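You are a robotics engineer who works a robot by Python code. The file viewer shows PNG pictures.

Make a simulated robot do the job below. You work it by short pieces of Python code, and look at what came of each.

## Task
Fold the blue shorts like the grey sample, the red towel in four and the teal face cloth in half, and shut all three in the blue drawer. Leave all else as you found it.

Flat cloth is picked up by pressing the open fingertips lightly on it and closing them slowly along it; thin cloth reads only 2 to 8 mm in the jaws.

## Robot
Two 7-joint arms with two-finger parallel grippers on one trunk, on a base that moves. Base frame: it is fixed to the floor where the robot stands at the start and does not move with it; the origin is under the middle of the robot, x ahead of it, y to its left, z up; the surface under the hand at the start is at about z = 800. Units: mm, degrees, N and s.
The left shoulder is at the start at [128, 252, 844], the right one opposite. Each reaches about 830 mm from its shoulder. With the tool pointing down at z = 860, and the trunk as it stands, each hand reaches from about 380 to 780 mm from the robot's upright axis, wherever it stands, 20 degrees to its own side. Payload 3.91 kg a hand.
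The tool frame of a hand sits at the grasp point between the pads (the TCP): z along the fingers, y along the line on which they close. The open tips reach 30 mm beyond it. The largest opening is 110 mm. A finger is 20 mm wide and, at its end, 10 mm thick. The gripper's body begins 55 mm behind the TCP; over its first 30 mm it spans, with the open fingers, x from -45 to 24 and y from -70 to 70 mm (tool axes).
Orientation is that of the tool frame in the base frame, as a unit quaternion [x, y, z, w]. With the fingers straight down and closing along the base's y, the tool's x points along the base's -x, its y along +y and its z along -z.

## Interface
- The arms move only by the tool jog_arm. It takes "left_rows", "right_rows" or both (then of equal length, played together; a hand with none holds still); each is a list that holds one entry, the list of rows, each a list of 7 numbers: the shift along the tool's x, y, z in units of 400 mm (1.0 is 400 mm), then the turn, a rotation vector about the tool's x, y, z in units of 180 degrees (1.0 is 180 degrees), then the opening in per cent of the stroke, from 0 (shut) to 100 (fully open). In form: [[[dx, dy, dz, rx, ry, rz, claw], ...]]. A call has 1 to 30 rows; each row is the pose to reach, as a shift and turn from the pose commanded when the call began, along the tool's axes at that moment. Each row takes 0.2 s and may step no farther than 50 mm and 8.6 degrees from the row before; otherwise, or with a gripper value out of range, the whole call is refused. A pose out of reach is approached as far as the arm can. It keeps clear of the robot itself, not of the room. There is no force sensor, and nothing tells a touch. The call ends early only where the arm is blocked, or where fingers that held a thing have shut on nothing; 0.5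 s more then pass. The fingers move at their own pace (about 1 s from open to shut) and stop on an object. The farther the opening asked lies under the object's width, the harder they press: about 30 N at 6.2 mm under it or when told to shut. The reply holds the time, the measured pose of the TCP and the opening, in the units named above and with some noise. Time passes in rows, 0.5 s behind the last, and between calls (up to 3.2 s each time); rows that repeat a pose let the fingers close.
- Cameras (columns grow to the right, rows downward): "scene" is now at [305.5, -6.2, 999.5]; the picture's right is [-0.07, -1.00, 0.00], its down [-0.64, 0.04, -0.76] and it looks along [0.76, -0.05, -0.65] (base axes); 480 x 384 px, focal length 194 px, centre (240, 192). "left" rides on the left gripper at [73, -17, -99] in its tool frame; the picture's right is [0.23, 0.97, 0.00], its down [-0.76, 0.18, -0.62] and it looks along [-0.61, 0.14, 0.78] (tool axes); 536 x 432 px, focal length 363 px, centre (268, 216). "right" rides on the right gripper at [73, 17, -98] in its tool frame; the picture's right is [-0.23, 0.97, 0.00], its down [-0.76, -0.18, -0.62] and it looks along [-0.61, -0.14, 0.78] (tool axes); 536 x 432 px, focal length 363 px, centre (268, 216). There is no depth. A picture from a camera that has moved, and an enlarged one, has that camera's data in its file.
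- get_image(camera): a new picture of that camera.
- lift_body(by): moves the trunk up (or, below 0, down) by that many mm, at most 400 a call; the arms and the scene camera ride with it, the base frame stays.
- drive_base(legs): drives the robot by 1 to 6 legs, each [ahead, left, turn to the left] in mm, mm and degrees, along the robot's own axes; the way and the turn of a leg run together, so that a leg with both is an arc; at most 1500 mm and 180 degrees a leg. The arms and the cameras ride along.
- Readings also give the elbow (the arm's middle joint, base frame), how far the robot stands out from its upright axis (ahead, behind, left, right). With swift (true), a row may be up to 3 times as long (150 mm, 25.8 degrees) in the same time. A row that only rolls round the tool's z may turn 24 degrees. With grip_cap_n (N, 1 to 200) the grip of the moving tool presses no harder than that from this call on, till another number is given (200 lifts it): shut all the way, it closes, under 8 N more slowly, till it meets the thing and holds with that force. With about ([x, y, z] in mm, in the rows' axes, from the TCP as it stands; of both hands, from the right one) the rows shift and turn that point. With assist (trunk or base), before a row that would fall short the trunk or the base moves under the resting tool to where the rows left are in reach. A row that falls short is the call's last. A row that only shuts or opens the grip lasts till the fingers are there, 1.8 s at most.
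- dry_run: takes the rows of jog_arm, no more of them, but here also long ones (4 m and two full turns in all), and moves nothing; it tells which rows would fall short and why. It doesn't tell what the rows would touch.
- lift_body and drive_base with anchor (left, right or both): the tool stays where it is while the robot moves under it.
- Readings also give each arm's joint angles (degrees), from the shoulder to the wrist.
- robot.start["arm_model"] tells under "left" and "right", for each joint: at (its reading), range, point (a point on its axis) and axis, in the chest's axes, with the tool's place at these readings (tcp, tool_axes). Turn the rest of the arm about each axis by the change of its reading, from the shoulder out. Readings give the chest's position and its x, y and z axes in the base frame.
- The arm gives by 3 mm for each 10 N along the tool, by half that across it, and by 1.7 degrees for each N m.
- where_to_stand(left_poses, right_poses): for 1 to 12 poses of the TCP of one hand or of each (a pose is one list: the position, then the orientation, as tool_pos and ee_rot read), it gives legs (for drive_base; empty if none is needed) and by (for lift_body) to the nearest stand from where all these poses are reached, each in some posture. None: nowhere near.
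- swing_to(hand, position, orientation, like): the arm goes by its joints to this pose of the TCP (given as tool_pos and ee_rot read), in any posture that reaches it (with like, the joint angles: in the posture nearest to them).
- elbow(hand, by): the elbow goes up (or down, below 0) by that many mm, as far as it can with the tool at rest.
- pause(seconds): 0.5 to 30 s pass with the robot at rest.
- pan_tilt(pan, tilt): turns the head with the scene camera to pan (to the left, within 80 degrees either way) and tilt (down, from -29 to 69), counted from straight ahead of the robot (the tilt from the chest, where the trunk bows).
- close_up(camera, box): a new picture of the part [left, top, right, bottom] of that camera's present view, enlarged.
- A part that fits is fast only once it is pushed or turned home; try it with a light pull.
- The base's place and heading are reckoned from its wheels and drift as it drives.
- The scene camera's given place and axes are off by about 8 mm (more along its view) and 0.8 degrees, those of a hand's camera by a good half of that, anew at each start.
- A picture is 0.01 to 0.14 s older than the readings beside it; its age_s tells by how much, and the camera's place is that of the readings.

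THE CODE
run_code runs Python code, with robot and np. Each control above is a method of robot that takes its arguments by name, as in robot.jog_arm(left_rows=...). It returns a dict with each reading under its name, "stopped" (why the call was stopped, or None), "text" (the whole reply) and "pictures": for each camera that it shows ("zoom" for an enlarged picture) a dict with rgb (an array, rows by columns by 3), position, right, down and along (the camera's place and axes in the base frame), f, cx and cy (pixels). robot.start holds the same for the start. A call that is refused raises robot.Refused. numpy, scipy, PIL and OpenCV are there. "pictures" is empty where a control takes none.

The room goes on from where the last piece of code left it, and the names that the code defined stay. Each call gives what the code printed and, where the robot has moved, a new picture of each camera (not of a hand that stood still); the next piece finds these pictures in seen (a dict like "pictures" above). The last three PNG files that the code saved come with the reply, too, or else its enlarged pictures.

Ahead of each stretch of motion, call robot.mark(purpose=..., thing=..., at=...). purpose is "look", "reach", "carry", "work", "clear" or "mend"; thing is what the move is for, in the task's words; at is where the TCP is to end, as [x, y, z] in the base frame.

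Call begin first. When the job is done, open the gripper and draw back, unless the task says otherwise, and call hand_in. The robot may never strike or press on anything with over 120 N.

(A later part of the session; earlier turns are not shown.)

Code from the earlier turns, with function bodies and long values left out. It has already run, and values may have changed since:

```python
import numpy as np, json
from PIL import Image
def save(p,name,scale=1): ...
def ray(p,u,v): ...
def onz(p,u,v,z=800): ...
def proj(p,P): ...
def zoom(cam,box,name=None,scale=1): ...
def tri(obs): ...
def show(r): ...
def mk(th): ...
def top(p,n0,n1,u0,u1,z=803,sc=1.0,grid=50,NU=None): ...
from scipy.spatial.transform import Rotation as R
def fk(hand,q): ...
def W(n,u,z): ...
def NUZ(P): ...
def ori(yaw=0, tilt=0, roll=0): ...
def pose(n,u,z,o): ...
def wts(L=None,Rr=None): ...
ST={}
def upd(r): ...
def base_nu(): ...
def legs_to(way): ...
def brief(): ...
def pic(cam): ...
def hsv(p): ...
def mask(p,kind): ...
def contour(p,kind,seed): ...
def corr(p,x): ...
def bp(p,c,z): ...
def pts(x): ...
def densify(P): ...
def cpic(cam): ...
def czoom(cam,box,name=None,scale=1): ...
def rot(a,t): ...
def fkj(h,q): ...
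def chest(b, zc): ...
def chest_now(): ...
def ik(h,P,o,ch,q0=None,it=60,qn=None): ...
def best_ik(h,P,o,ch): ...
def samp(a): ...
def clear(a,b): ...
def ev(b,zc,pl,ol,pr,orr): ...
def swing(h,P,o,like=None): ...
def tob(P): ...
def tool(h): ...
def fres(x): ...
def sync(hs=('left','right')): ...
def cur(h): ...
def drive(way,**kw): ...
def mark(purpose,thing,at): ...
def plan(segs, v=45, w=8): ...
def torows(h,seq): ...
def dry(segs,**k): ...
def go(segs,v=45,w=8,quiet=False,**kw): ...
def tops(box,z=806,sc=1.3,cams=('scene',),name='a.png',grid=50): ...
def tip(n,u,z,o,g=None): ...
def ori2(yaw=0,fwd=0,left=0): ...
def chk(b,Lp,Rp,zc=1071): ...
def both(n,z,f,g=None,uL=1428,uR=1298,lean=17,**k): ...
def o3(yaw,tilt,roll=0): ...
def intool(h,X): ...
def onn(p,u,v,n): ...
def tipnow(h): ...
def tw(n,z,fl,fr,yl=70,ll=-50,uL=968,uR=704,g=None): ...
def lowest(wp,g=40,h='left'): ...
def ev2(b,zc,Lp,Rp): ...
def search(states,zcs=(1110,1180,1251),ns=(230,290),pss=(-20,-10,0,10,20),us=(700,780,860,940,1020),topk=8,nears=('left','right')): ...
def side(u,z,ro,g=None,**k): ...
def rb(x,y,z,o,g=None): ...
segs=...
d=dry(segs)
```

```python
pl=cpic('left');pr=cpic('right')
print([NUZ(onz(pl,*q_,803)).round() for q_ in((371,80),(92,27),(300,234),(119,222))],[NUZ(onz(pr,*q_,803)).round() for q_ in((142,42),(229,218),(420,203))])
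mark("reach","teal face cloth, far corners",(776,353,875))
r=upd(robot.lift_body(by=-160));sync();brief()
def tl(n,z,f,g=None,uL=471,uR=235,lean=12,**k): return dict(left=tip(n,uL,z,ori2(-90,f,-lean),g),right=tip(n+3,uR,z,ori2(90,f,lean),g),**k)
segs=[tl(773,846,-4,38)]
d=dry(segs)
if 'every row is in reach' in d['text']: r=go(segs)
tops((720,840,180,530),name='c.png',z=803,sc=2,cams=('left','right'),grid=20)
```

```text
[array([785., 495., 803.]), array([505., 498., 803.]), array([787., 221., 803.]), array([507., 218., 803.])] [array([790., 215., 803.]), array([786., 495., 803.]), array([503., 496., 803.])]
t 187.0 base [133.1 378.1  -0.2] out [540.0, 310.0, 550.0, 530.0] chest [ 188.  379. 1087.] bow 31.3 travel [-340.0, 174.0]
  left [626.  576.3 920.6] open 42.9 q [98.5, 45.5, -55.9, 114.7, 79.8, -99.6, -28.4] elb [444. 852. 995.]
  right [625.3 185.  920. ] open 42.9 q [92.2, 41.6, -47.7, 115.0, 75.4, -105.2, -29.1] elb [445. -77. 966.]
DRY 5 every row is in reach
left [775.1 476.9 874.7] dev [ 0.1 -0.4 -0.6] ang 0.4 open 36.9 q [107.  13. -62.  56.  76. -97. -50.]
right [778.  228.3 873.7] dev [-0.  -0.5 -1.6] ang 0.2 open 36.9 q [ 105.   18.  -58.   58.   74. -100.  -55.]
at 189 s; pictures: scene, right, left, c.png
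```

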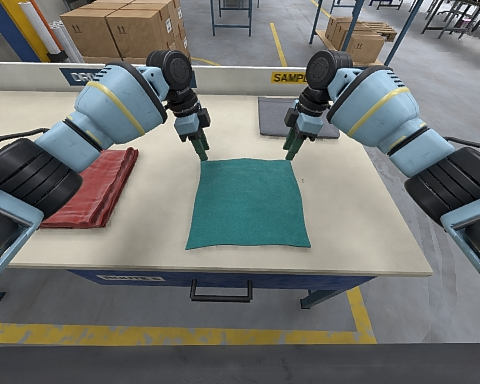

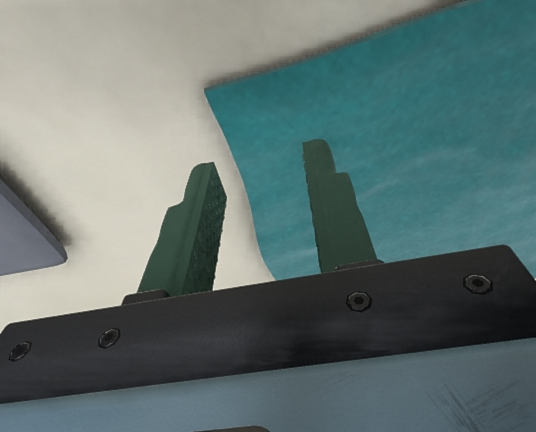

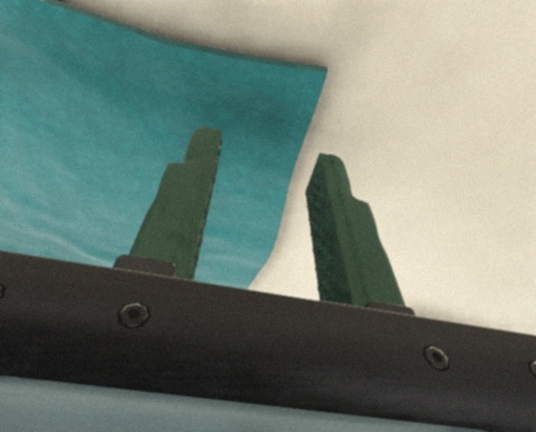

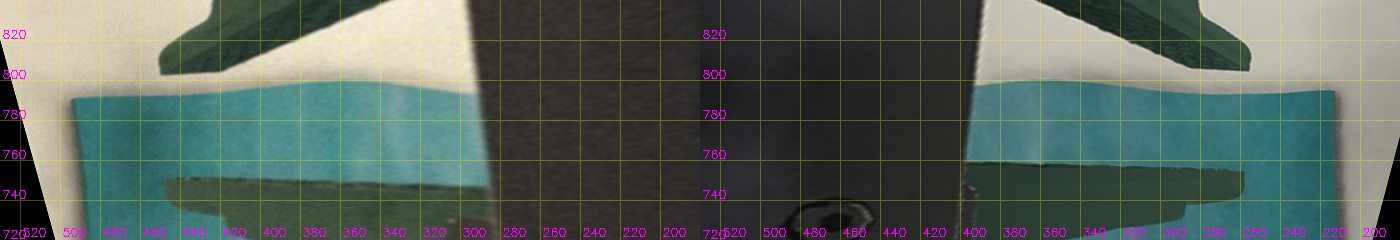

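```python
mark("work","teal face cloth, pinch the far corners",(762,353,831))
r=go([tl(775,816,-4,n=1) if False else dict(tl(775,816,-4),n=1),dict(tl(775,801.5,-4),n=2)])
dl=(NUZ(ST['left_tool_pos'])-cur('left'))[2];dr=(NUZ(ST['right_tool_pos'])-cur('right'))[2]
zl=801.5+max(dl,-1)-3.3;zr_=801.5+max(dr,-1)-3.3;print(zl,zr_)
def tl2(n,dz,g,k): return dict(left=tip(n,471,zl+dz,ori2(-90,-4,-12),g),right=tip(n+3,235,zr_+dz,ori2(90,-4,12),g),n=k)
r=go([tl2(773,.5,33,1),tl2(759,-.5,0,6),tl2(759,-.5,0,2)])
```

```text
left [776.9 476.3 831.7] dev [-0.1 -1.   0.9] ang 0.4 open 36.9 q [104.  12. -63.  54.  74. -93. -52.]
right [779.5 229.1 830.6] dev [-0.5  0.4 -0.2] ang 0.2 open 36.9 q [102.  17. -58.  56.  72. -96. -57.]
799.1270535298017 798.0270535298017
left [762.5 476.2 832.2] dev [ 1.5 -1.   4.3] ang 0.7 open 6.1 q [102.  15. -63.  61.  74. -94. -49.]
right [764.7 229.1 830.7] dev [0.6 0.3 3.9] ang 0.3 open 6.5 q [100.  20. -58.  62.  72. -97. -54.]
at 192 s; pictures: scene, right, left
```

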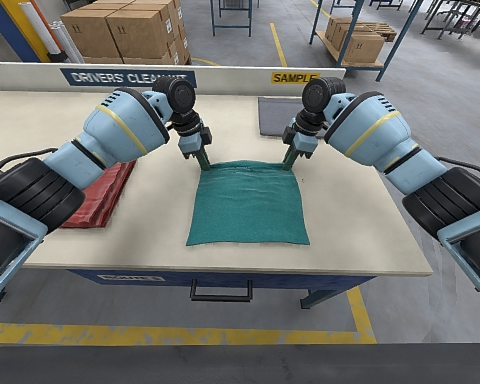

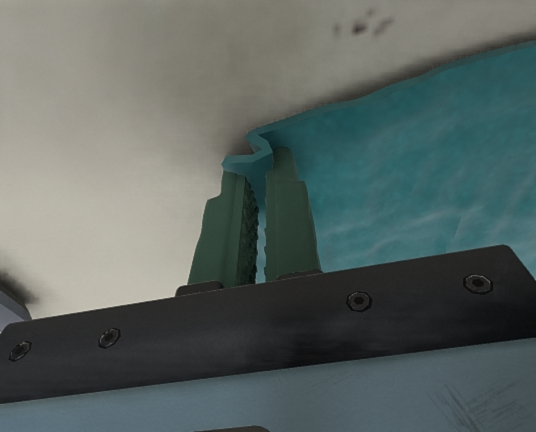

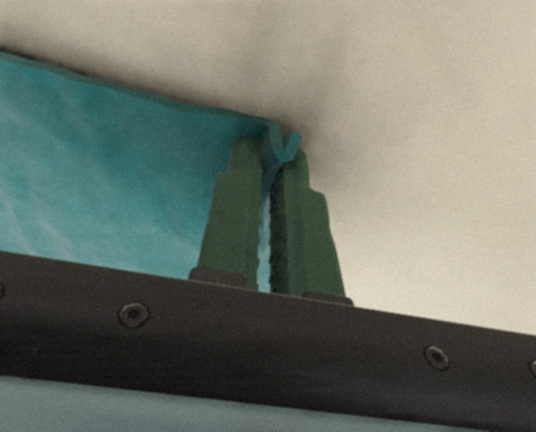

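```python
p=cpic('scene');print(NUZ(onz(p,186,246,803)).round(),NUZ(onz(p,310,245,803)).round(),NUZ(onz(p,248,242,803)).round())
mark("work","teal face cloth, fold in half",(543,353,850))
segs=[dict(tl(756,820,-3),n=1),dict(tl(742,850,0),n=1),dict(tl(708,882,5),n=2),dict(tl(657,895,12),n=2),dict(tl(605,882,19),n=2),dict(tl(572,850,26),n=2),dict(tl(556,824,32),n=2)]
d=dry(segs)
if 'every row is in reach' in d['text']: r=go(segs)
tops((450,750,160,560),name='c.png',z=805,sc=1.3,cams=('left','right','scene'),grid=20)
```

```text
[516. 494. 803.] [517. 213. 803.] [525. 354. 803.]
DRY 12 every row is in reach
left [540.4 476.2 847.8] dev [-0.1 -1.1 -1.1] ang 0.1 open 4.2 q [ 88.  38. -74. 141.  37. -95.  -4.]
right [543.3 228.9 847.8] dev [-0.1  0.2 -1.1] ang 0.2 open 5.3 q [ 79.  48. -62. 144.  39. -91. -13.]
at 194 s; pictures: scene, right, left, c.png
```

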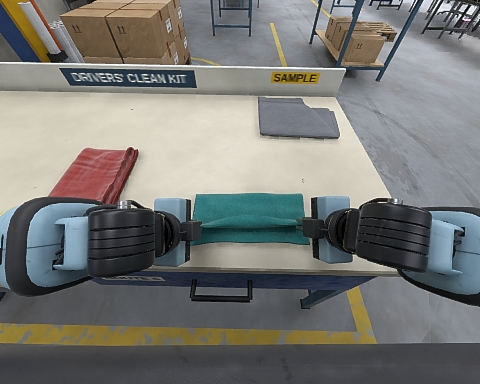

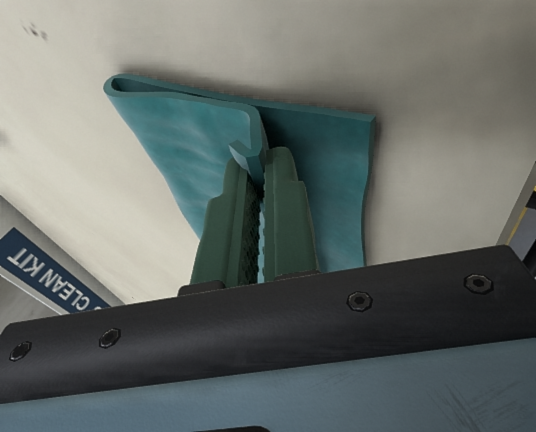

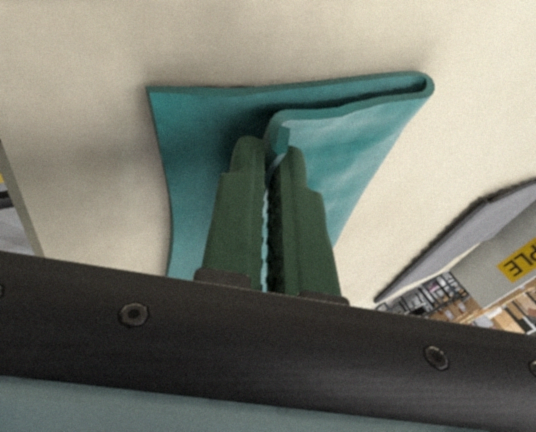

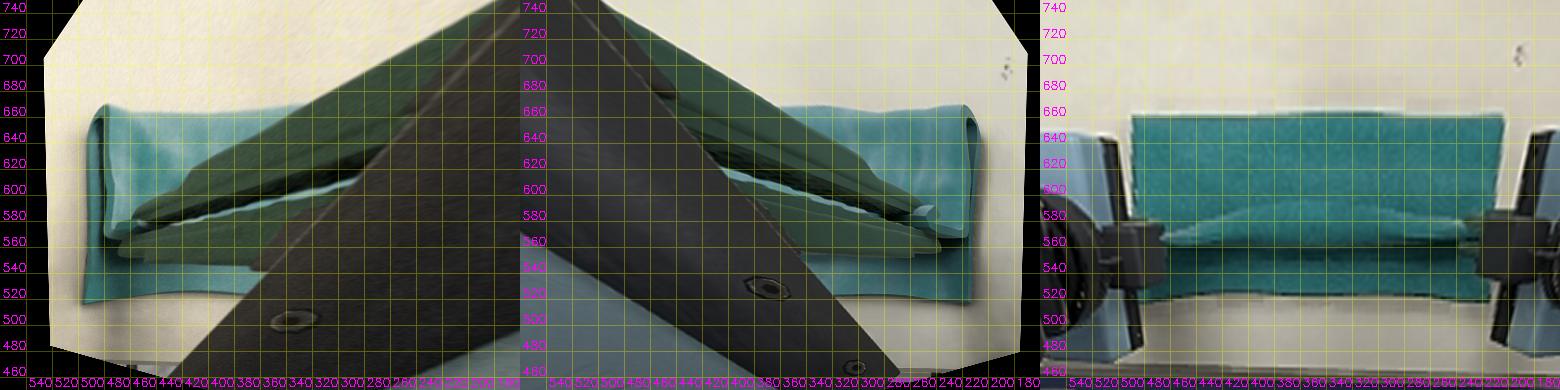

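```python
mark("clear","teal face cloth",(170,353,850))
r=go([dict(tl(556,826,32,30),n=3)])
r=drive([(-245,372,0)]);brief()
D0=czoom('scene',[120,110,360,250],'a.png',2)
tops((400,750,160,560),name='c.png',z=806,sc=2,grid=20)
```

```text
left [540.5 477.1 849.4] dev [ 0.1 -0.2 -1.5] ang 0.4 open 29.6 q [ 89.  39. -74. 141.  36. -95.  -4.]
right [543.6 228.9 850. ] dev [ 0.1  0.1 -0.9] ang 0.2 open 30.4 q [ 79.  48. -62. 144.  39. -91. -13.]
t 207.7 base [-235.   373.3    0.1] out [450.0, 310.0, 510.0, 560.0] chest [-177.  374. 1087.] bow 31.3 travel [-340.0, 174.0]
  left [175.  472.1 849.7] open 29.6 q [88.6, 38.6, -73.9, 141.1, 36.5, -94.7, -3.5] elb [ 80. 811. 933.]
  right [177.7 224.1 850. ] open 30.4 q [78.8, 48.0, -61.8, 143.7, 39.0, -91.1, -13.2] elb [  27. -108.  923.]
at 208 s; pictures: scene, right, left, a.png, c.png
```

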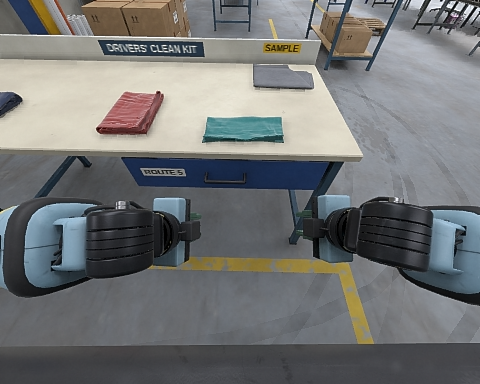

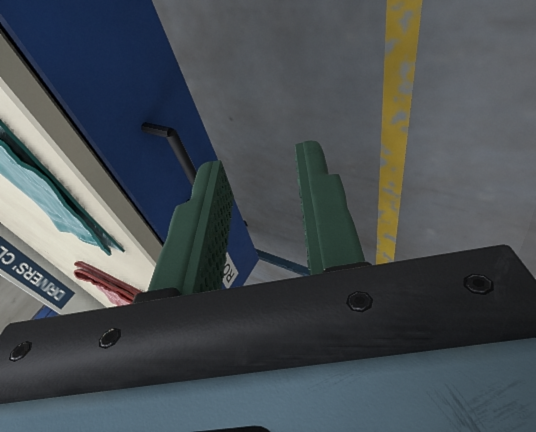

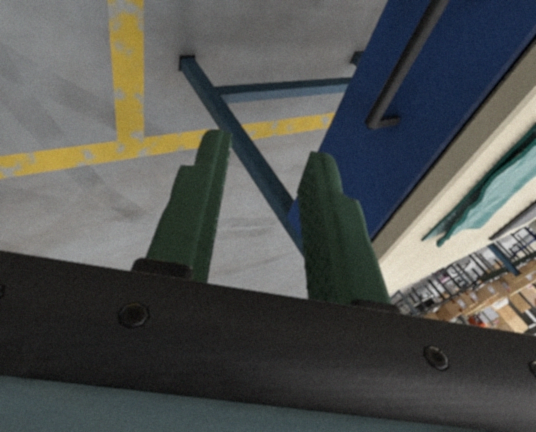

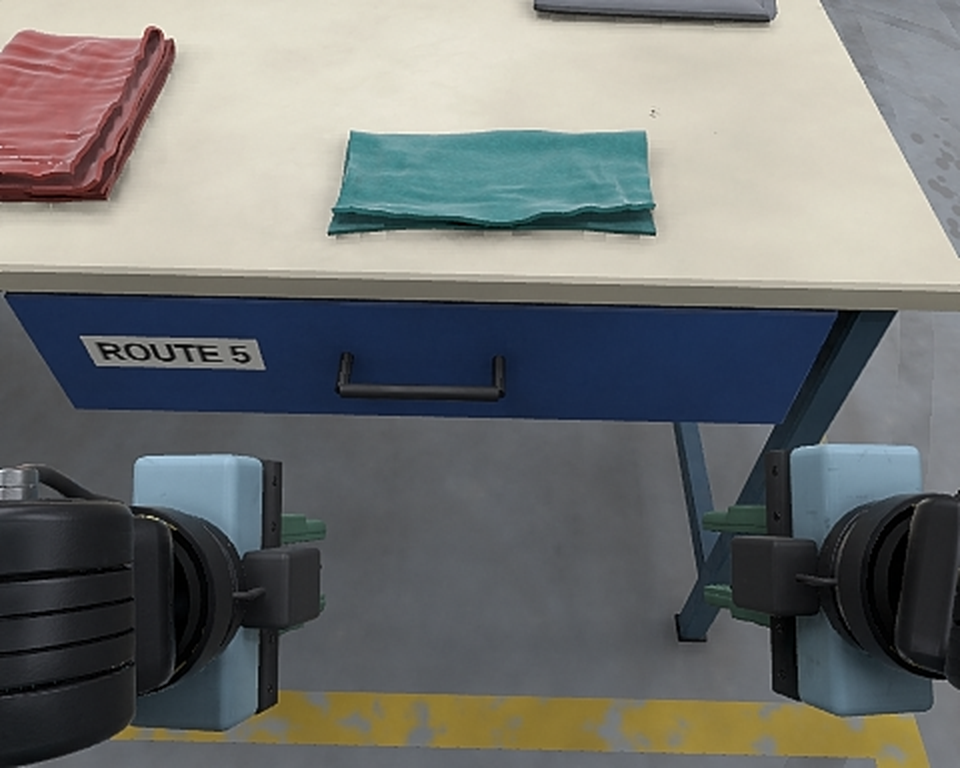

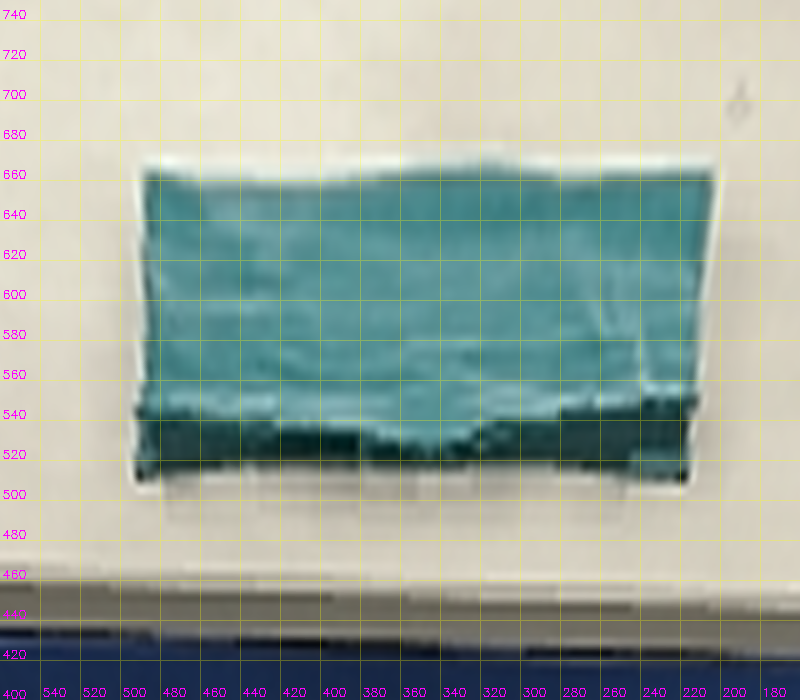

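```python
pl=cpic('left');pr=cpic('right')
X,e=tri([(D0,499/2,394/2),(pr,171,133),(pl,372,124)]);print('bar R',NUZ(X).round(),e);HB=NUZ(X)
X,e=tri([(D0,499/2,358/2),(pr,144,128),(pl,398,122)]);print('post R',NUZ(X).round(),e);HF=NUZ(X)
print('bar L',NUZ(onz(D0,345/2,391/2,HB[2])).round())
for nm,(u_,v_) in dict(tl=(5,294),bl=(77,408),br=(778,424),tr=(838,312)).items(): print(nm,NUZ(onn(D0,u_/2,v_/2,HF[0]+(7 if 'l' in nm else -6))).round())
for u_,v_ in((0,265),(480,275),(959,286)): print('edge',NUZ(onz(D0,u_/2,v_/2,800)).round(1))
```

```text
bar R [423. 349. 699.] [array([-0.8,  0.8]), array([-2.6,  0.1]), array([-1.3, -0. ])]
post R [464. 348. 702.] [array([-0.4,  0.9]), array([-2.5,  0.4]), array([-0.9, -0.5])]
bar L [429. 484. 699.]
tl [471. 762. 777.]
bl [471. 763. 625.]
br [458.  65. 613.]
tr [458.  62. 767.]
edge [479.8 758.1 800. ]
edge [466.7 364.6 800. ]
edge [452.6 -22.1 800. ]
at 208 s; pictures: none, as the robot has not moved
```

```python
oH=ori2(-90,55,0);oH=R.from_euler('z',-1.6,degrees=True)*oH
dH=NUZ(oH.apply([0,0,1]));bar=np.array([426,416,700.])
mark("reach","blue drawer, handle",tuple(bar-12*dH))
segs=[dict(left=(tuple(bar-75*dH),oH,34),right=tip(300,170,900,ori2(90,20,10),44))]
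d=dry(segs)
if 'every row is in reach' in d['text']: r=go(segs)
ZL=czoom('left',[100,0,536,350],'a.png',1.6)
```

```text
DRY 5 every row is in reach
left [364.5 417.4 742.9] dev [-0.1 -0.3 -0.1] ang 0.3 open 32.7 q [ 87.  20. -86.  95.   2. -74.  -5.]
right [289.6 164.9 927.5] dev [-0.2  0.1 -0.3] ang 0.4 open 44.5 q [ 95.  47. -52. 116.  69. -95. -33.]
at 209 s; pictures: scene, right, left, a.png
```

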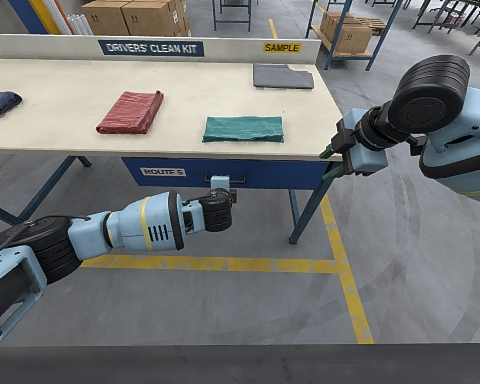

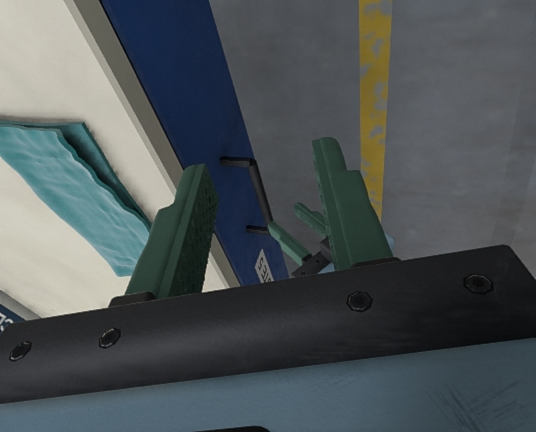

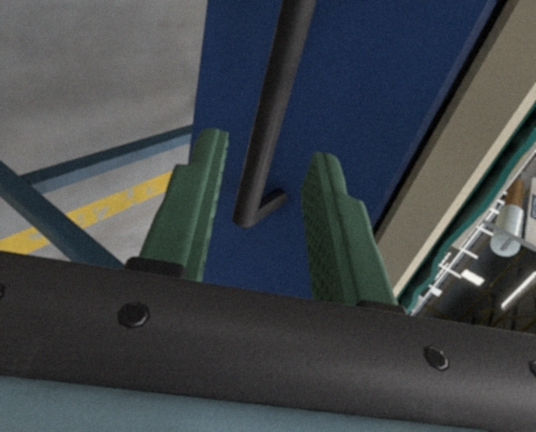

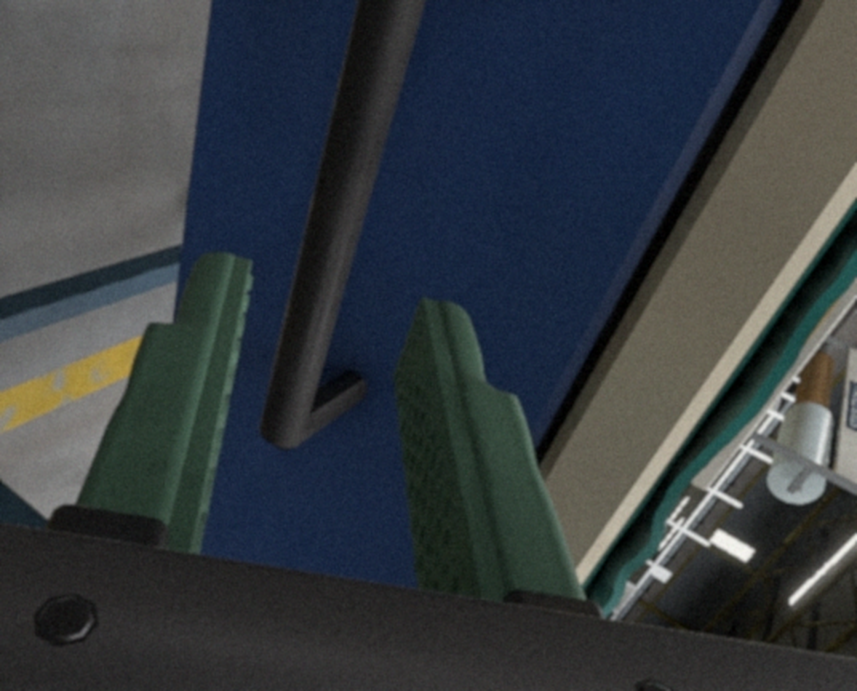

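```python
pl=cpic('left');pr=cpic('right')
X,e=tri([(pl,245,217),(pr,251,162),(D0,499/2,394/2)]);print('bar R',NUZ(X).round(1),e)
for u_,v_ in((298,0),(272,108),(246,212)):
    X=onz(pl,u_,v_,700);print(NUZ(X).round(1),intool('left',X).round(1))
for u_,v_ in((74,0),(175,190),(228,287)): print('edge',NUZ(onz(pr,u_,v_,800)).round(1))
for u_,v_ in((359,0),(365,130)): print('line',NUZ(onz(pr,u_,v_,0)).round(1))
ps=cpic('scene')
for u_,v_ in((90,256),(335,260.5)): print('line s',NUZ(onz(ps,u_,v_,0)).round(1))
for u_,v_ in((2,149),(360,155.5)): print('edge s',NUZ(onz(ps,u_,v_,800)).round(1))
```

```text
bar R [425.5 348.4 698.5] [array([-3.7,  1.5]), array([-1.7,  0.9]), array([-0.5,  0.1])]
[428.7 467.5 700. ] [51.6  1.2 76.3]
[428.3 420.4 700. ] [ 4.4  1.7 76.8]
[426.6 354.1 700. ] [-61.8   1.8  76.6]
edge [449.6 121.5 800. ]
edge [456.3 295.2 800. ]
edge [461.2 487.3 800. ]
line [390.2 429.2  -0. ]
line [384.  824.1  -0. ]
line s [ 411.1 1308.     0. ]
line s [ 373.2 -233.5    0. ]
edge s [ 485.7 1144.3  800. ]
edge s [451.5 -21.9 800. ]
at 209 s; pictures: none, as the robot has not moved
```

```python
bar=np.array([428,416,699.]);G0=bar-11*dH;PD=np.array([-1,.03,0])
r=go([dict(left=(tuple(G0),oH,None),v=25),dict(left=(None,None,0),n=3),dict(left=(None,None,0),n=1)])
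mark("work","blue drawer, pull open",tuple(G0+PD*350))
r=go([dict(left=(tuple(G0+PD*24),None,None),n=5),dict(left=(tuple(G0+PD*50),None,None),n=3)])
```

```text
left [419.3 417.  705.4] dev [0.3 0.8 0.1] ang 0.2 open 13.7 q [ 86.  14. -85.  77.   2. -62.  -6.]
left [371.  418.7 705.7] dev [2.  0.9 0.4] ang 0.1 open 13.7 q [ 84.  18. -86.  88.  -1. -69.  -4.]
at 214 s; pictures: scene, left
```

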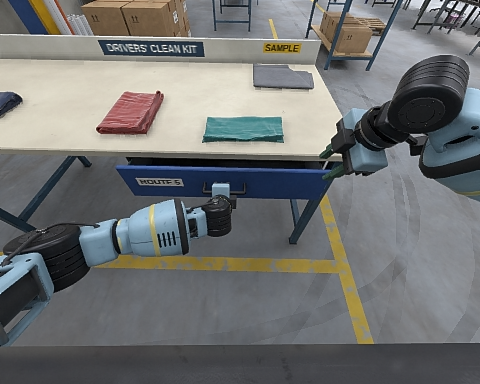

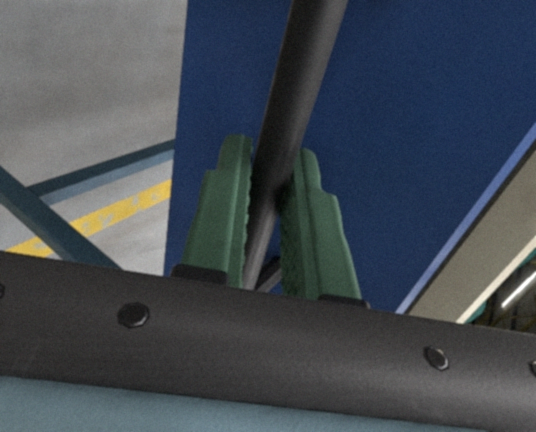

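```python
segs=[dict(left=(tuple(G0+PD*200),None,None),v=25),dict(left=(tuple(G0+PD*260),None,None),v=12)]
d=dry(segs+[dict(left=(tuple(G0+PD*370),None,None))])
r=go(segs)
D1=czoom('scene',[60,130,380,300],'a.png',2)
```

```text
DRY 16 every row is in reach
left [161.5 425.7 706.8] dev [2.5 1.6 1.5] ang 0.5 open 13.7 q [ 70.  24. -97. 121. -19. -98.   3.]
at 217 s; pictures: scene, left, a.png
```

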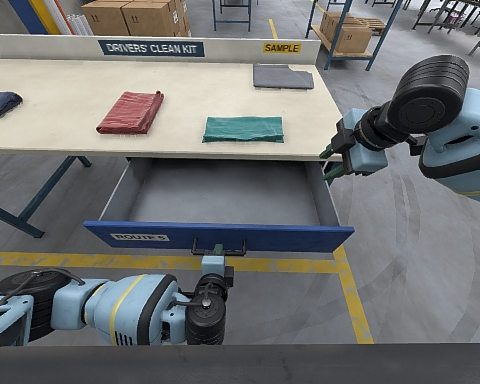

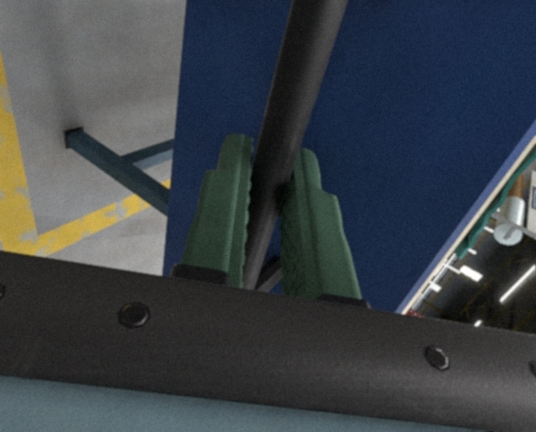

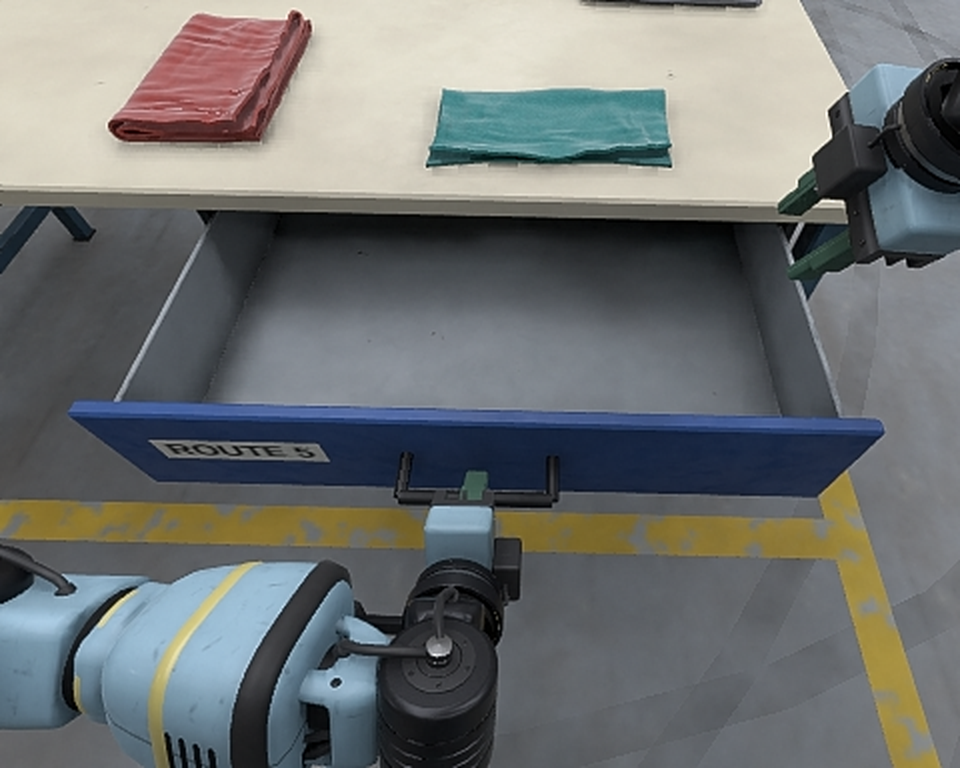

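```python
for s_ in(290,310,328,345,360,375):
    r=go([dict(left=(tuple(G0+PD*s_),None,None),v=10)],quiet=True)
    dv=NUZ(ST['left_tool_pos'])-cur('left');print(s_,dv.round(1),ST['left_opening'],ST['left_joint angles'])
    if dv[0]>5 or r['stopped']: break
D1=czoom('scene',[40,130,400,340],'a.png',2)
```

```text
290 [2.8 1.7 1.6] 13.7 [68.8, 23.9, -99.9, 124.0, -22.3, -101.5, 4.0]
310 [2.4 1.9 1.7] 13.7 [66.9, 23.6, -101.4, 125.6, -24.9, -104.0, 4.0]
328 [2.4 2.  2. ] 13.7 [65.9, 23.1, -103.6, 126.8, -27.0, -106.4, 4.7]
345 [2.6 2.  1.8] 13.7 [61.7, 23.2, -102.5, 128.0, -31.2, -107.2, 2.0]
360 [2.1 2.  1.8] 13.7 [57.3, 23.4, -101.2, 128.6, -35.4, -107.1, -0.7]
375 [1.8 2.2 2. ] 13.7 [53.0, 23.6, -100.2, 129.3, -39.6, -107.0, -3.0]
at 222 s; pictures: scene, left, a.png
```

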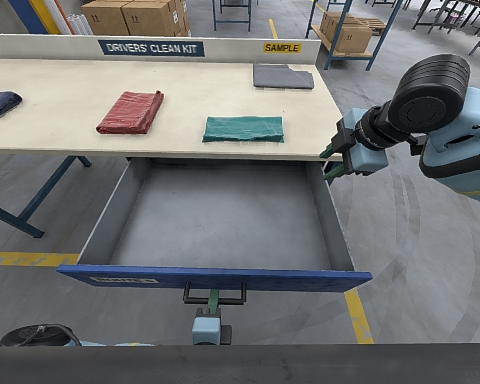

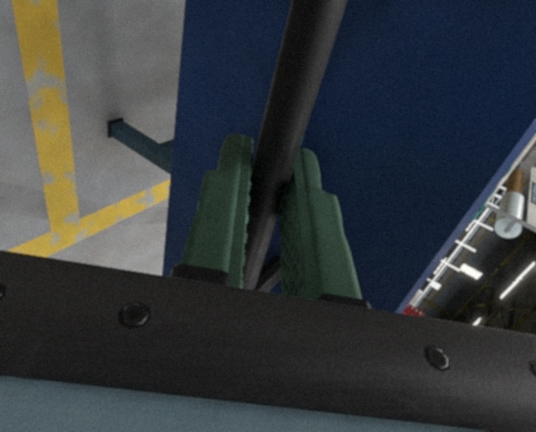

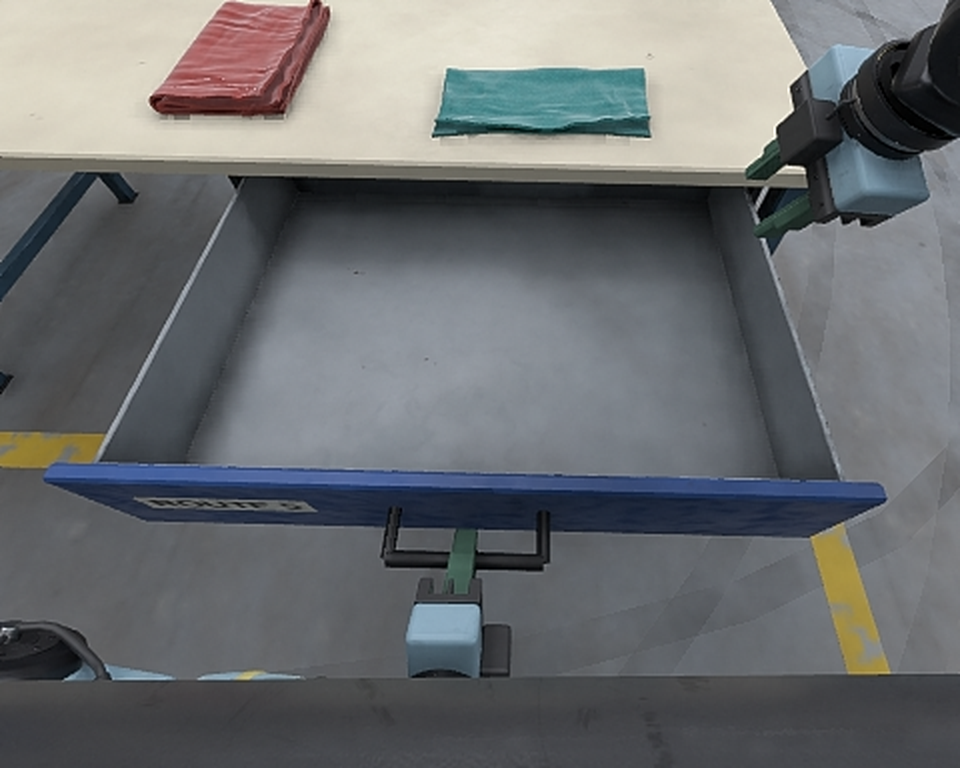

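```python
for nm,(u_,v_) in dict(wLtopF=(100,462),wLtopB=(243,180),wRtopF=(841,480),wRtopB=(750,190)).items(): print(nm,NUZ(onz(D1,u_/2,v_/2,762)).round())
for z_ in(625,635,645): print(z_,[NUZ(onz(D1,u_/2,v_/2,z_)).round()[:2] for u_,v_ in((186,462),(298,193),(708,198),(778,478))])
print('front top',[NUZ(onz(D1,u_/2,v_/2,770)).round()[:2] for u_,v_ in((50,464),(45,478),(880,484),(888,499))])
mark("clear","blue drawer, handle",(170,470,930))
G1_=G0+PD*375
segs=[dict(left=(None,None,36),n=2),dict(left=(tuple(G1_-36*dH),None,None),n=2),dict(left=tip(30,440,790,ori2(-90,35,-5),44),n=2),dict(left=tip(90,455,860,ori2(-90,18,-10),44),n=2),dict(left=tip(300,470,900,ori2(-90,8,-12),44),right=tip(300,235,900,ori2(90,8,12),44))]
d=dry(segs)
```

```text
wLtopF [125. 745. 762.]
wLtopB [481. 739. 762.]
wRtopF [106. 103. 762.]
wRtopB [461.  88. 762.]
625 [array([167., 759.]), array([597., 748.]), array([584.,  78.]), array([145.,  93.])]
635 [array([163., 753.]), array([587., 742.]), array([574.,  83.]), array([142.,  98.])]
645 [array([160., 746.]), array([577., 735.]), array([564.,  88.]), array([139., 103.])]
front top [array([121., 780.]), array([109., 778.]), array([100.,  76.]), array([88., 74.])]
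DRY 15 left hand would fall short: row 5, 6, 7, 8, 9, 10, 11, 12, 13, 14, 15 (row 5: the arm would meet the robot's body; short by 5.0 mm and 1.0 degrees; another posture of the arm reaches the last pose; with assist the robot looks for a place from which the rows are in reach)
at 222 s; pictures: scene
```

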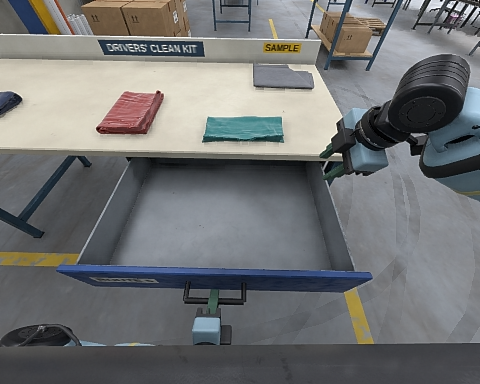

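```python
segs=[dict(left=(None,None,36),n=2),dict(left=tip(40,432,710,ori2(-90,46,-3),36),n=2),dict(left=tip(38,445,745,ori2(-90,28,-8),36),n=2),dict(left=tip(50,455,805,ori2(-90,14,-12),40),n=2),dict(left=tip(120,462,860,ori2(-90,10,-12),44),n=2),dict(left=tip(300,470,900,ori2(-90,8,-12),44),right=tip(300,235,900,ori2(90,8,12),44))]
d=dry(segs)
if 'every row is in reach' in d['text']: r=go(segs)
```

```text
DRY 17 left hand would fall short: row 6, 7, 8, 9, 10, 11, 12, 13, 14, 15, 16, 17 (row 6: joint 4 at its end (1 is at the shoulder); short by 11.0 mm and 5.0 degrees; another posture of the arm reaches the last pose; with assist the robot looks for a place from which the rows are in reach)
at 222 s; pictures: scene
```

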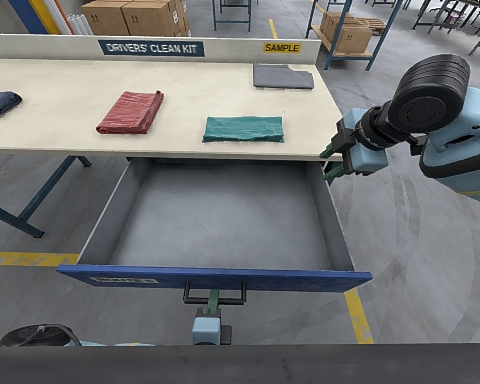

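```python
ok=None
for uu,ln in((425,0),(410,3),(395,6)):
    segs=[dict(left=(None,None,36),n=2),dict(left=tip(42,425,710,ori2(-90,44,0),36),n=2),dict(left=tip(46,uu,745,ori2(-90,22,ln),30),n=2),dict(left=tip(62,uu,800,ori2(-90,8,ln),30),n=2),dict(left=tip(140,440,850,ori2(-90,6,-5),44),n=2),dict(left=tip(300,470,900,ori2(-90,8,-12),44),right=tip(300,235,900,ori2(90,8,12),44))]
    d=dry(segs)
    if 'every row is in reach' in d['text']: ok=segs;break
if ok: r=go(ok)
```

```text
DRY 16 left hand would fall short: row 7, 8, 9, 10, 11, 12, 13, 14, 15, 16 (row 7: the arm would meet the robot's body; short by 4.0 mm and 2.0 degrees; another posture of the arm reaches the last pose; with assist the robot looks for a place from which the rows are in reach)
DRY 16 left hand would fall short: row 7, 8, 9, 10, 11, 12, 13, 14, 15, 16 (row 7: the arm would meet the robot's body; short by 9.0 mm and 4.0 degrees; another posture of the arm reaches the last pose; with assist the robot looks for a place from which the rows are in reach)
DRY 16 left hand would fall short: row 7, 8, 9, 10, 11, 12, 13, 14, 15, 16 (row 7: the arm would meet the robot's body; short by 15.0 mm and 6.0 degrees; another posture of the arm reaches the last pose; with assist the robot looks for a place from which the rows are in reach)
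at 222 s; pictures: scene
```

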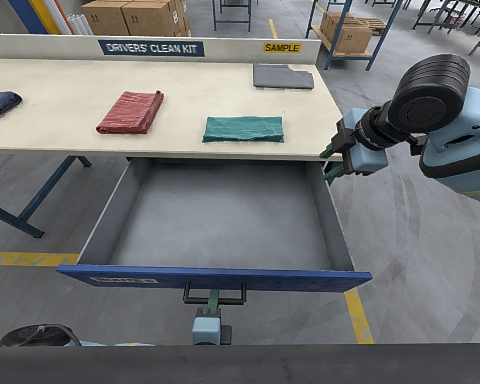

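```python
ok=None
for uu,ln in((432,-3),(425,0),(445,-5)):
    segs=[dict(left=(None,None,36),n=2),dict(left=tip(42,428,712,ori2(-90,42,0),36),n=2),dict(left=tip(52,uu,728,ori2(-90,10,ln),28),n=2),dict(left=tip(64,uu,785,ori2(-90,-4,ln),28),n=2),dict(left=tip(140,445,830,ori2(-90,0,-5),44),n=2),dict(left=tip(300,470,900,ori2(-90,8,-12),44),right=tip(300,235,900,ori2(90,8,12),44))]
    d=dry(segs)
    if 'every row is in reach' in d['text']: ok=segs;break
if ok: r=go(ok)
```

```text
DRY 17 left hand would fall short: row 9, 10, 11, 12, 13, 14, 15, 16, 17 (row 9: the arm would meet the robot's body; short by 9.0 mm and 8.0 degrees; another posture of the arm reaches the last pose; with assist the robot looks for a place from which the rows are in reach)
DRY 16 left hand would fall short: row 8, 9, 10, 11, 12, 13, 14, 15, 16 (row 8: the arm would meet the robot's body; short by 11.0 mm and 10.0 degrees; another posture of the arm reaches the last pose; with assist the robot looks for a place from which the rows are in reach)
DRY 17 left hand would fall short: row 9, 10, 11, 12, 13, 14, 15, 16, 17 (row 9: the arm would meet the robot's body; short by 9.0 mm and 7.0 degrees; another posture of the arm reaches the last pose; with assist the robot looks for a place from which the rows are in reach)
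at 222 s; pictures: scene
```

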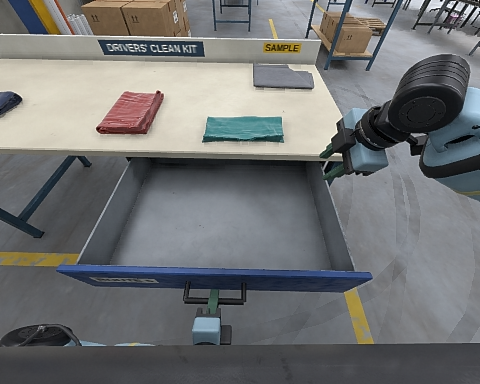

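```python
segs=[dict(left=(None,None,36),n=2),dict(left=tip(40,428,714,ori2(-90,40,0),36),n=2)]
d=dry(segs)
if 'every row is in reach' in d['text']:
    r=go(segs)
    r=upd(robot.lift_body(by=95));sync();brief()
    segs=[dict(left=tip(150,450,850,ori2(-90,20,-6),44),n=3),dict(left=tip(350,470,880,ori2(-90,8,-12),50),right=tip(350,235,880,ori2(90,8,12),50))]
    d=dry(segs)
    if 'every row is in reach' in d['text']: r=go(segs)
```

```text
DRY 4 every row is in reach
left [ 20.5 427.7 736.6] dev [-0.2 -0.3 -0.4] ang 0.3 open 36.5 q [  44.   20.  -87.  138.  -29. -114.  -16.]
t 225.1 base [-235.4  373.3    0.1] out [570.0, 280.0, 400.0, 540.0] chest [-200.  375. 1184.] bow 22.7 travel [-435.0, 79.0]
  left [ 20.  427.8 830.8] open 36.5 q [22.1, 17.4, -71.8, 136.7, -34.3, -104.2, -30.0] elb [-175.  699.  850.]
  right [ 290.1  164.8 1021.4] open 44.5 q [82.6, 42.4, -46.8, 111.9, 64.9, -97.4, -37.9] elb [  52.  -87. 1063.]
DRY 8 every row is in reach
left [346.2 475.4 910.7] dev [ 0.3 -0.8  1.6] ang 0.3 open 50.5 q [  73.   14.  -39.   83.   46. -101.  -50.]
right [345.5 228.5 909.7] dev [-0.4 -0.3  0.6] ang 0.4 open 50.5 q [ 81.  26. -54.  85.  62. -91. -45.]
at 228 s; pictures: scene, right, left
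```

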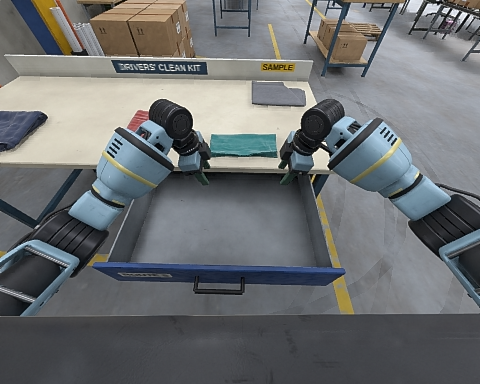

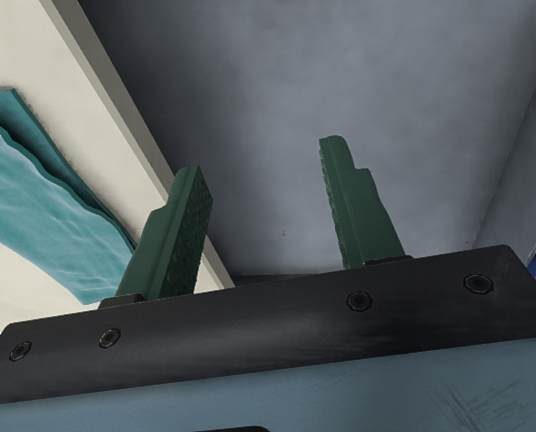

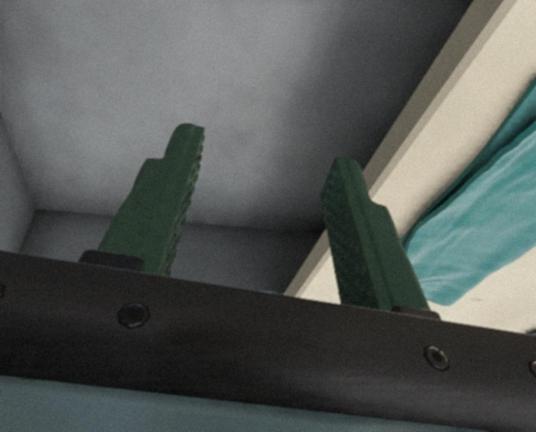

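```python
TR=np.array([[857.8,113,44.2],[1071.2,59.6,32.4],[1184,35,22.7],[1244.7,0.5,12.3],[1251,-4,10.7]])
mark("reach","teal face cloth",(530,353,875))
r=drive([(-80,345,0)]);brief()
def tl(n,z,f,g=None,du=0,dn=0,lean=12): return dict(left=tip(n,471+du,z,ori2(-90,f,-lean),g),right=tip(n+dn,235+du,z,ori2(90,f,lean),g))
segs=[tl(528,850,6,52)]
d=dry(segs)
if 'every row is in reach' in d['text'] and not r['stopped']: r=go(segs)
tops((440,680,180,530),name='c.png',z=803,sc=2,cams=('left','right'),grid=20)
```

```text
t 229.4 base [-83.5 345.7  -0.6] out [630.0, 280.0, 390.0, 460.0] chest [ -47.  346. 1183.] bow 22.7 travel [-436.0, 79.0]
  left [499.2 445.4 910.1] open 50.5 q [73.3, 13.5, -39.4, 82.7, 46.1, -101.0, -49.6] elb [240. 656. 986.]
  right [498.  198.7 909.2] open 50.5 q [81.1, 26.5, -54.5, 84.8, 62.0, -91.3, -45.3] elb [ 241.  -34. 1029.]
DRY 2 every row is in reach
left [524.5 477.3 880.3] dev [-0.5  0.1  1.1] ang 0.2 open 50.5 q [ 74.  14. -39.  73.  47. -97. -56.]
right [524.  228.5 879.8] dev [-0.9 -0.3  0.6] ang 0.3 open 50.5 q [ 83.  19. -56.  71.  60. -88. -49.]
at 230 s; pictures: scene, right, left, c.png
```

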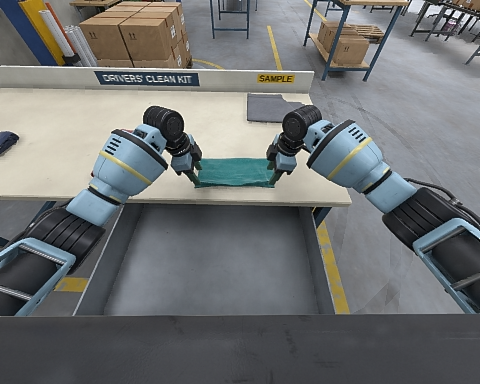

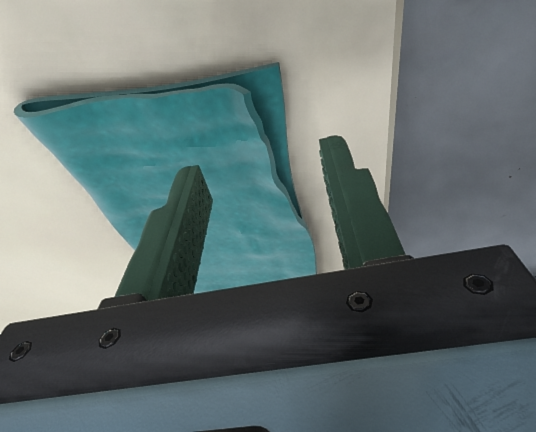

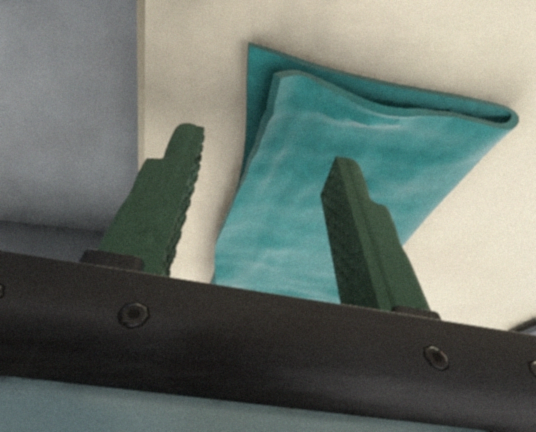

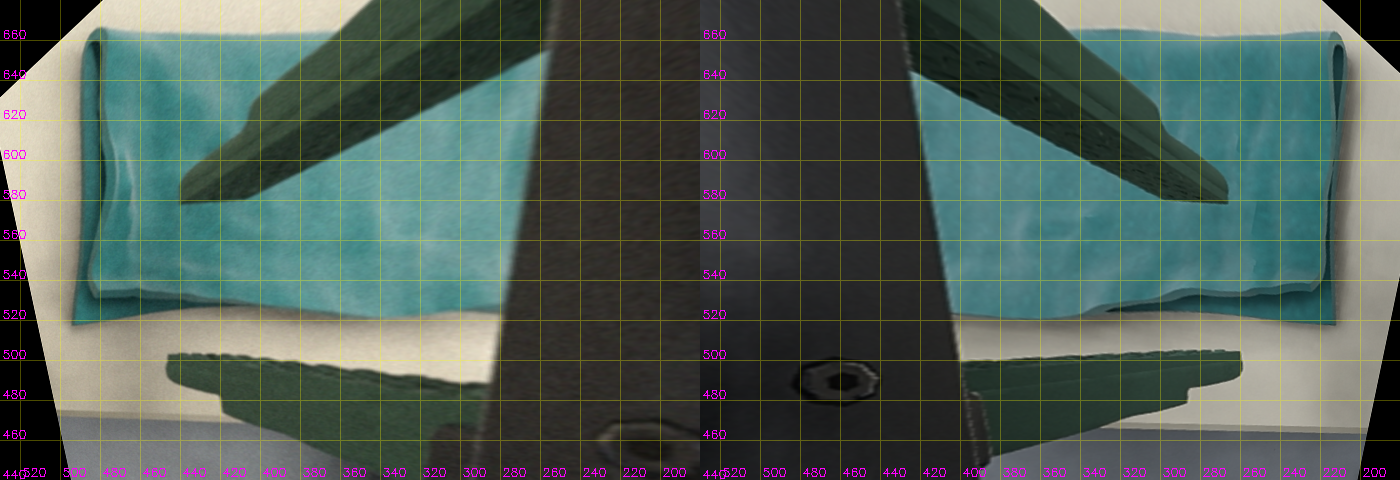

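```python
mark("carry","teal face cloth, into the blue drawer",(345,255,695))
r=go([dict(tl(541,818,6,du=-2),n=1),dict(tl(541,802,6,du=-2),n=2)])
dl=(NUZ(ST['left_tool_pos'])-cur('left'))[2];dr=(NUZ(ST['right_tool_pos'])-cur('right'))[2]
zl=802+max(dl,-1)-3.3;zr_=802+max(dr,-1)-3.3;print(zl,zr_)
def tl2(n,dz,g,k): return dict(left=tip(n,469,zl+dz,ori2(-90,6,-12),g),right=tip(n,233,zr_+dz,ori2(90,6,12),g),n=k)
r=go([tl2(543,.3,46,1),tl2(562,-1,0,8),tl2(562,-1,0,2)])
```

```text
left [537.1 475.4 834.3] dev [-0.8  0.1  3.1] ang 0.2 open 50.5 q [ 74.  12. -40.  64.  45. -90. -61.]
right [536.8 226.6 832.7] dev [-1.1 -0.1  1.5] ang 0.2 open 50.5 q [ 81.  16. -57.  63.  58. -82. -55.]
801.8163238250486 800.2163238250487
left [557.4 474.7 836.2] dev [-1.5 -0.6  6.2] ang 0.5 open 8.4 q [ 77.  10. -40.  56.  46. -87. -65.]
right [557.2 229.6 836.1] dev [-1.8  2.8  7.7] ang 0.8 open 6.5 q [ 83.  12. -57.  54.  60. -80. -60.]
at 234 s; pictures: scene, right, left
```

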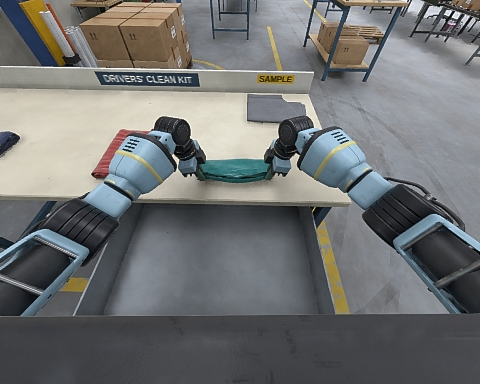

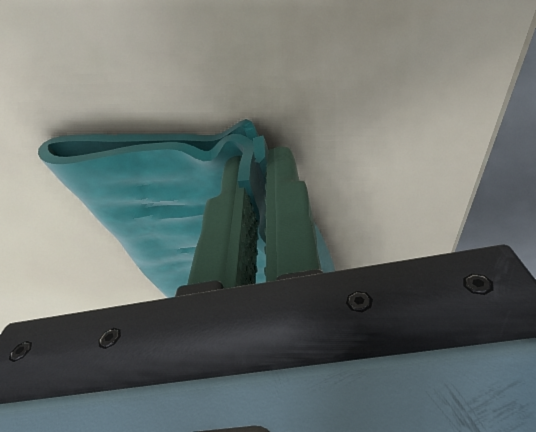

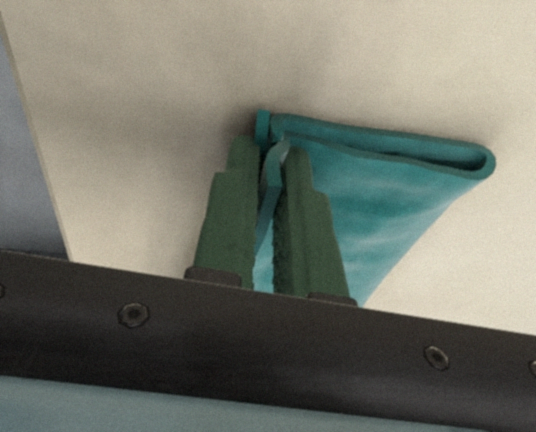

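```python
r=go([dict(tl(560,822,6,du=-2),n=2),dict(tl(552,850,8,du=-2),n=2)])
ZL=czoom('left',[200,70,500,280],'a.png',1.5);ZR=czoom('right',[30,70,330,280],'b.png',1.5)
```

```text
left [547.8 475.  880.3] dev [-0.2 -0.3  1.2] ang 0.1 open 8.4 q [ 77.  13. -39.  67.  46. -93. -59.]
right [547.5 226.1 880.2] dev [-0.4 -0.6  1.1] ang 0.2 open 6.5 q [ 84.  17. -56.  66.  59. -86. -53.]
at 235 s; pictures: scene, right, left, a.png, b.png
```

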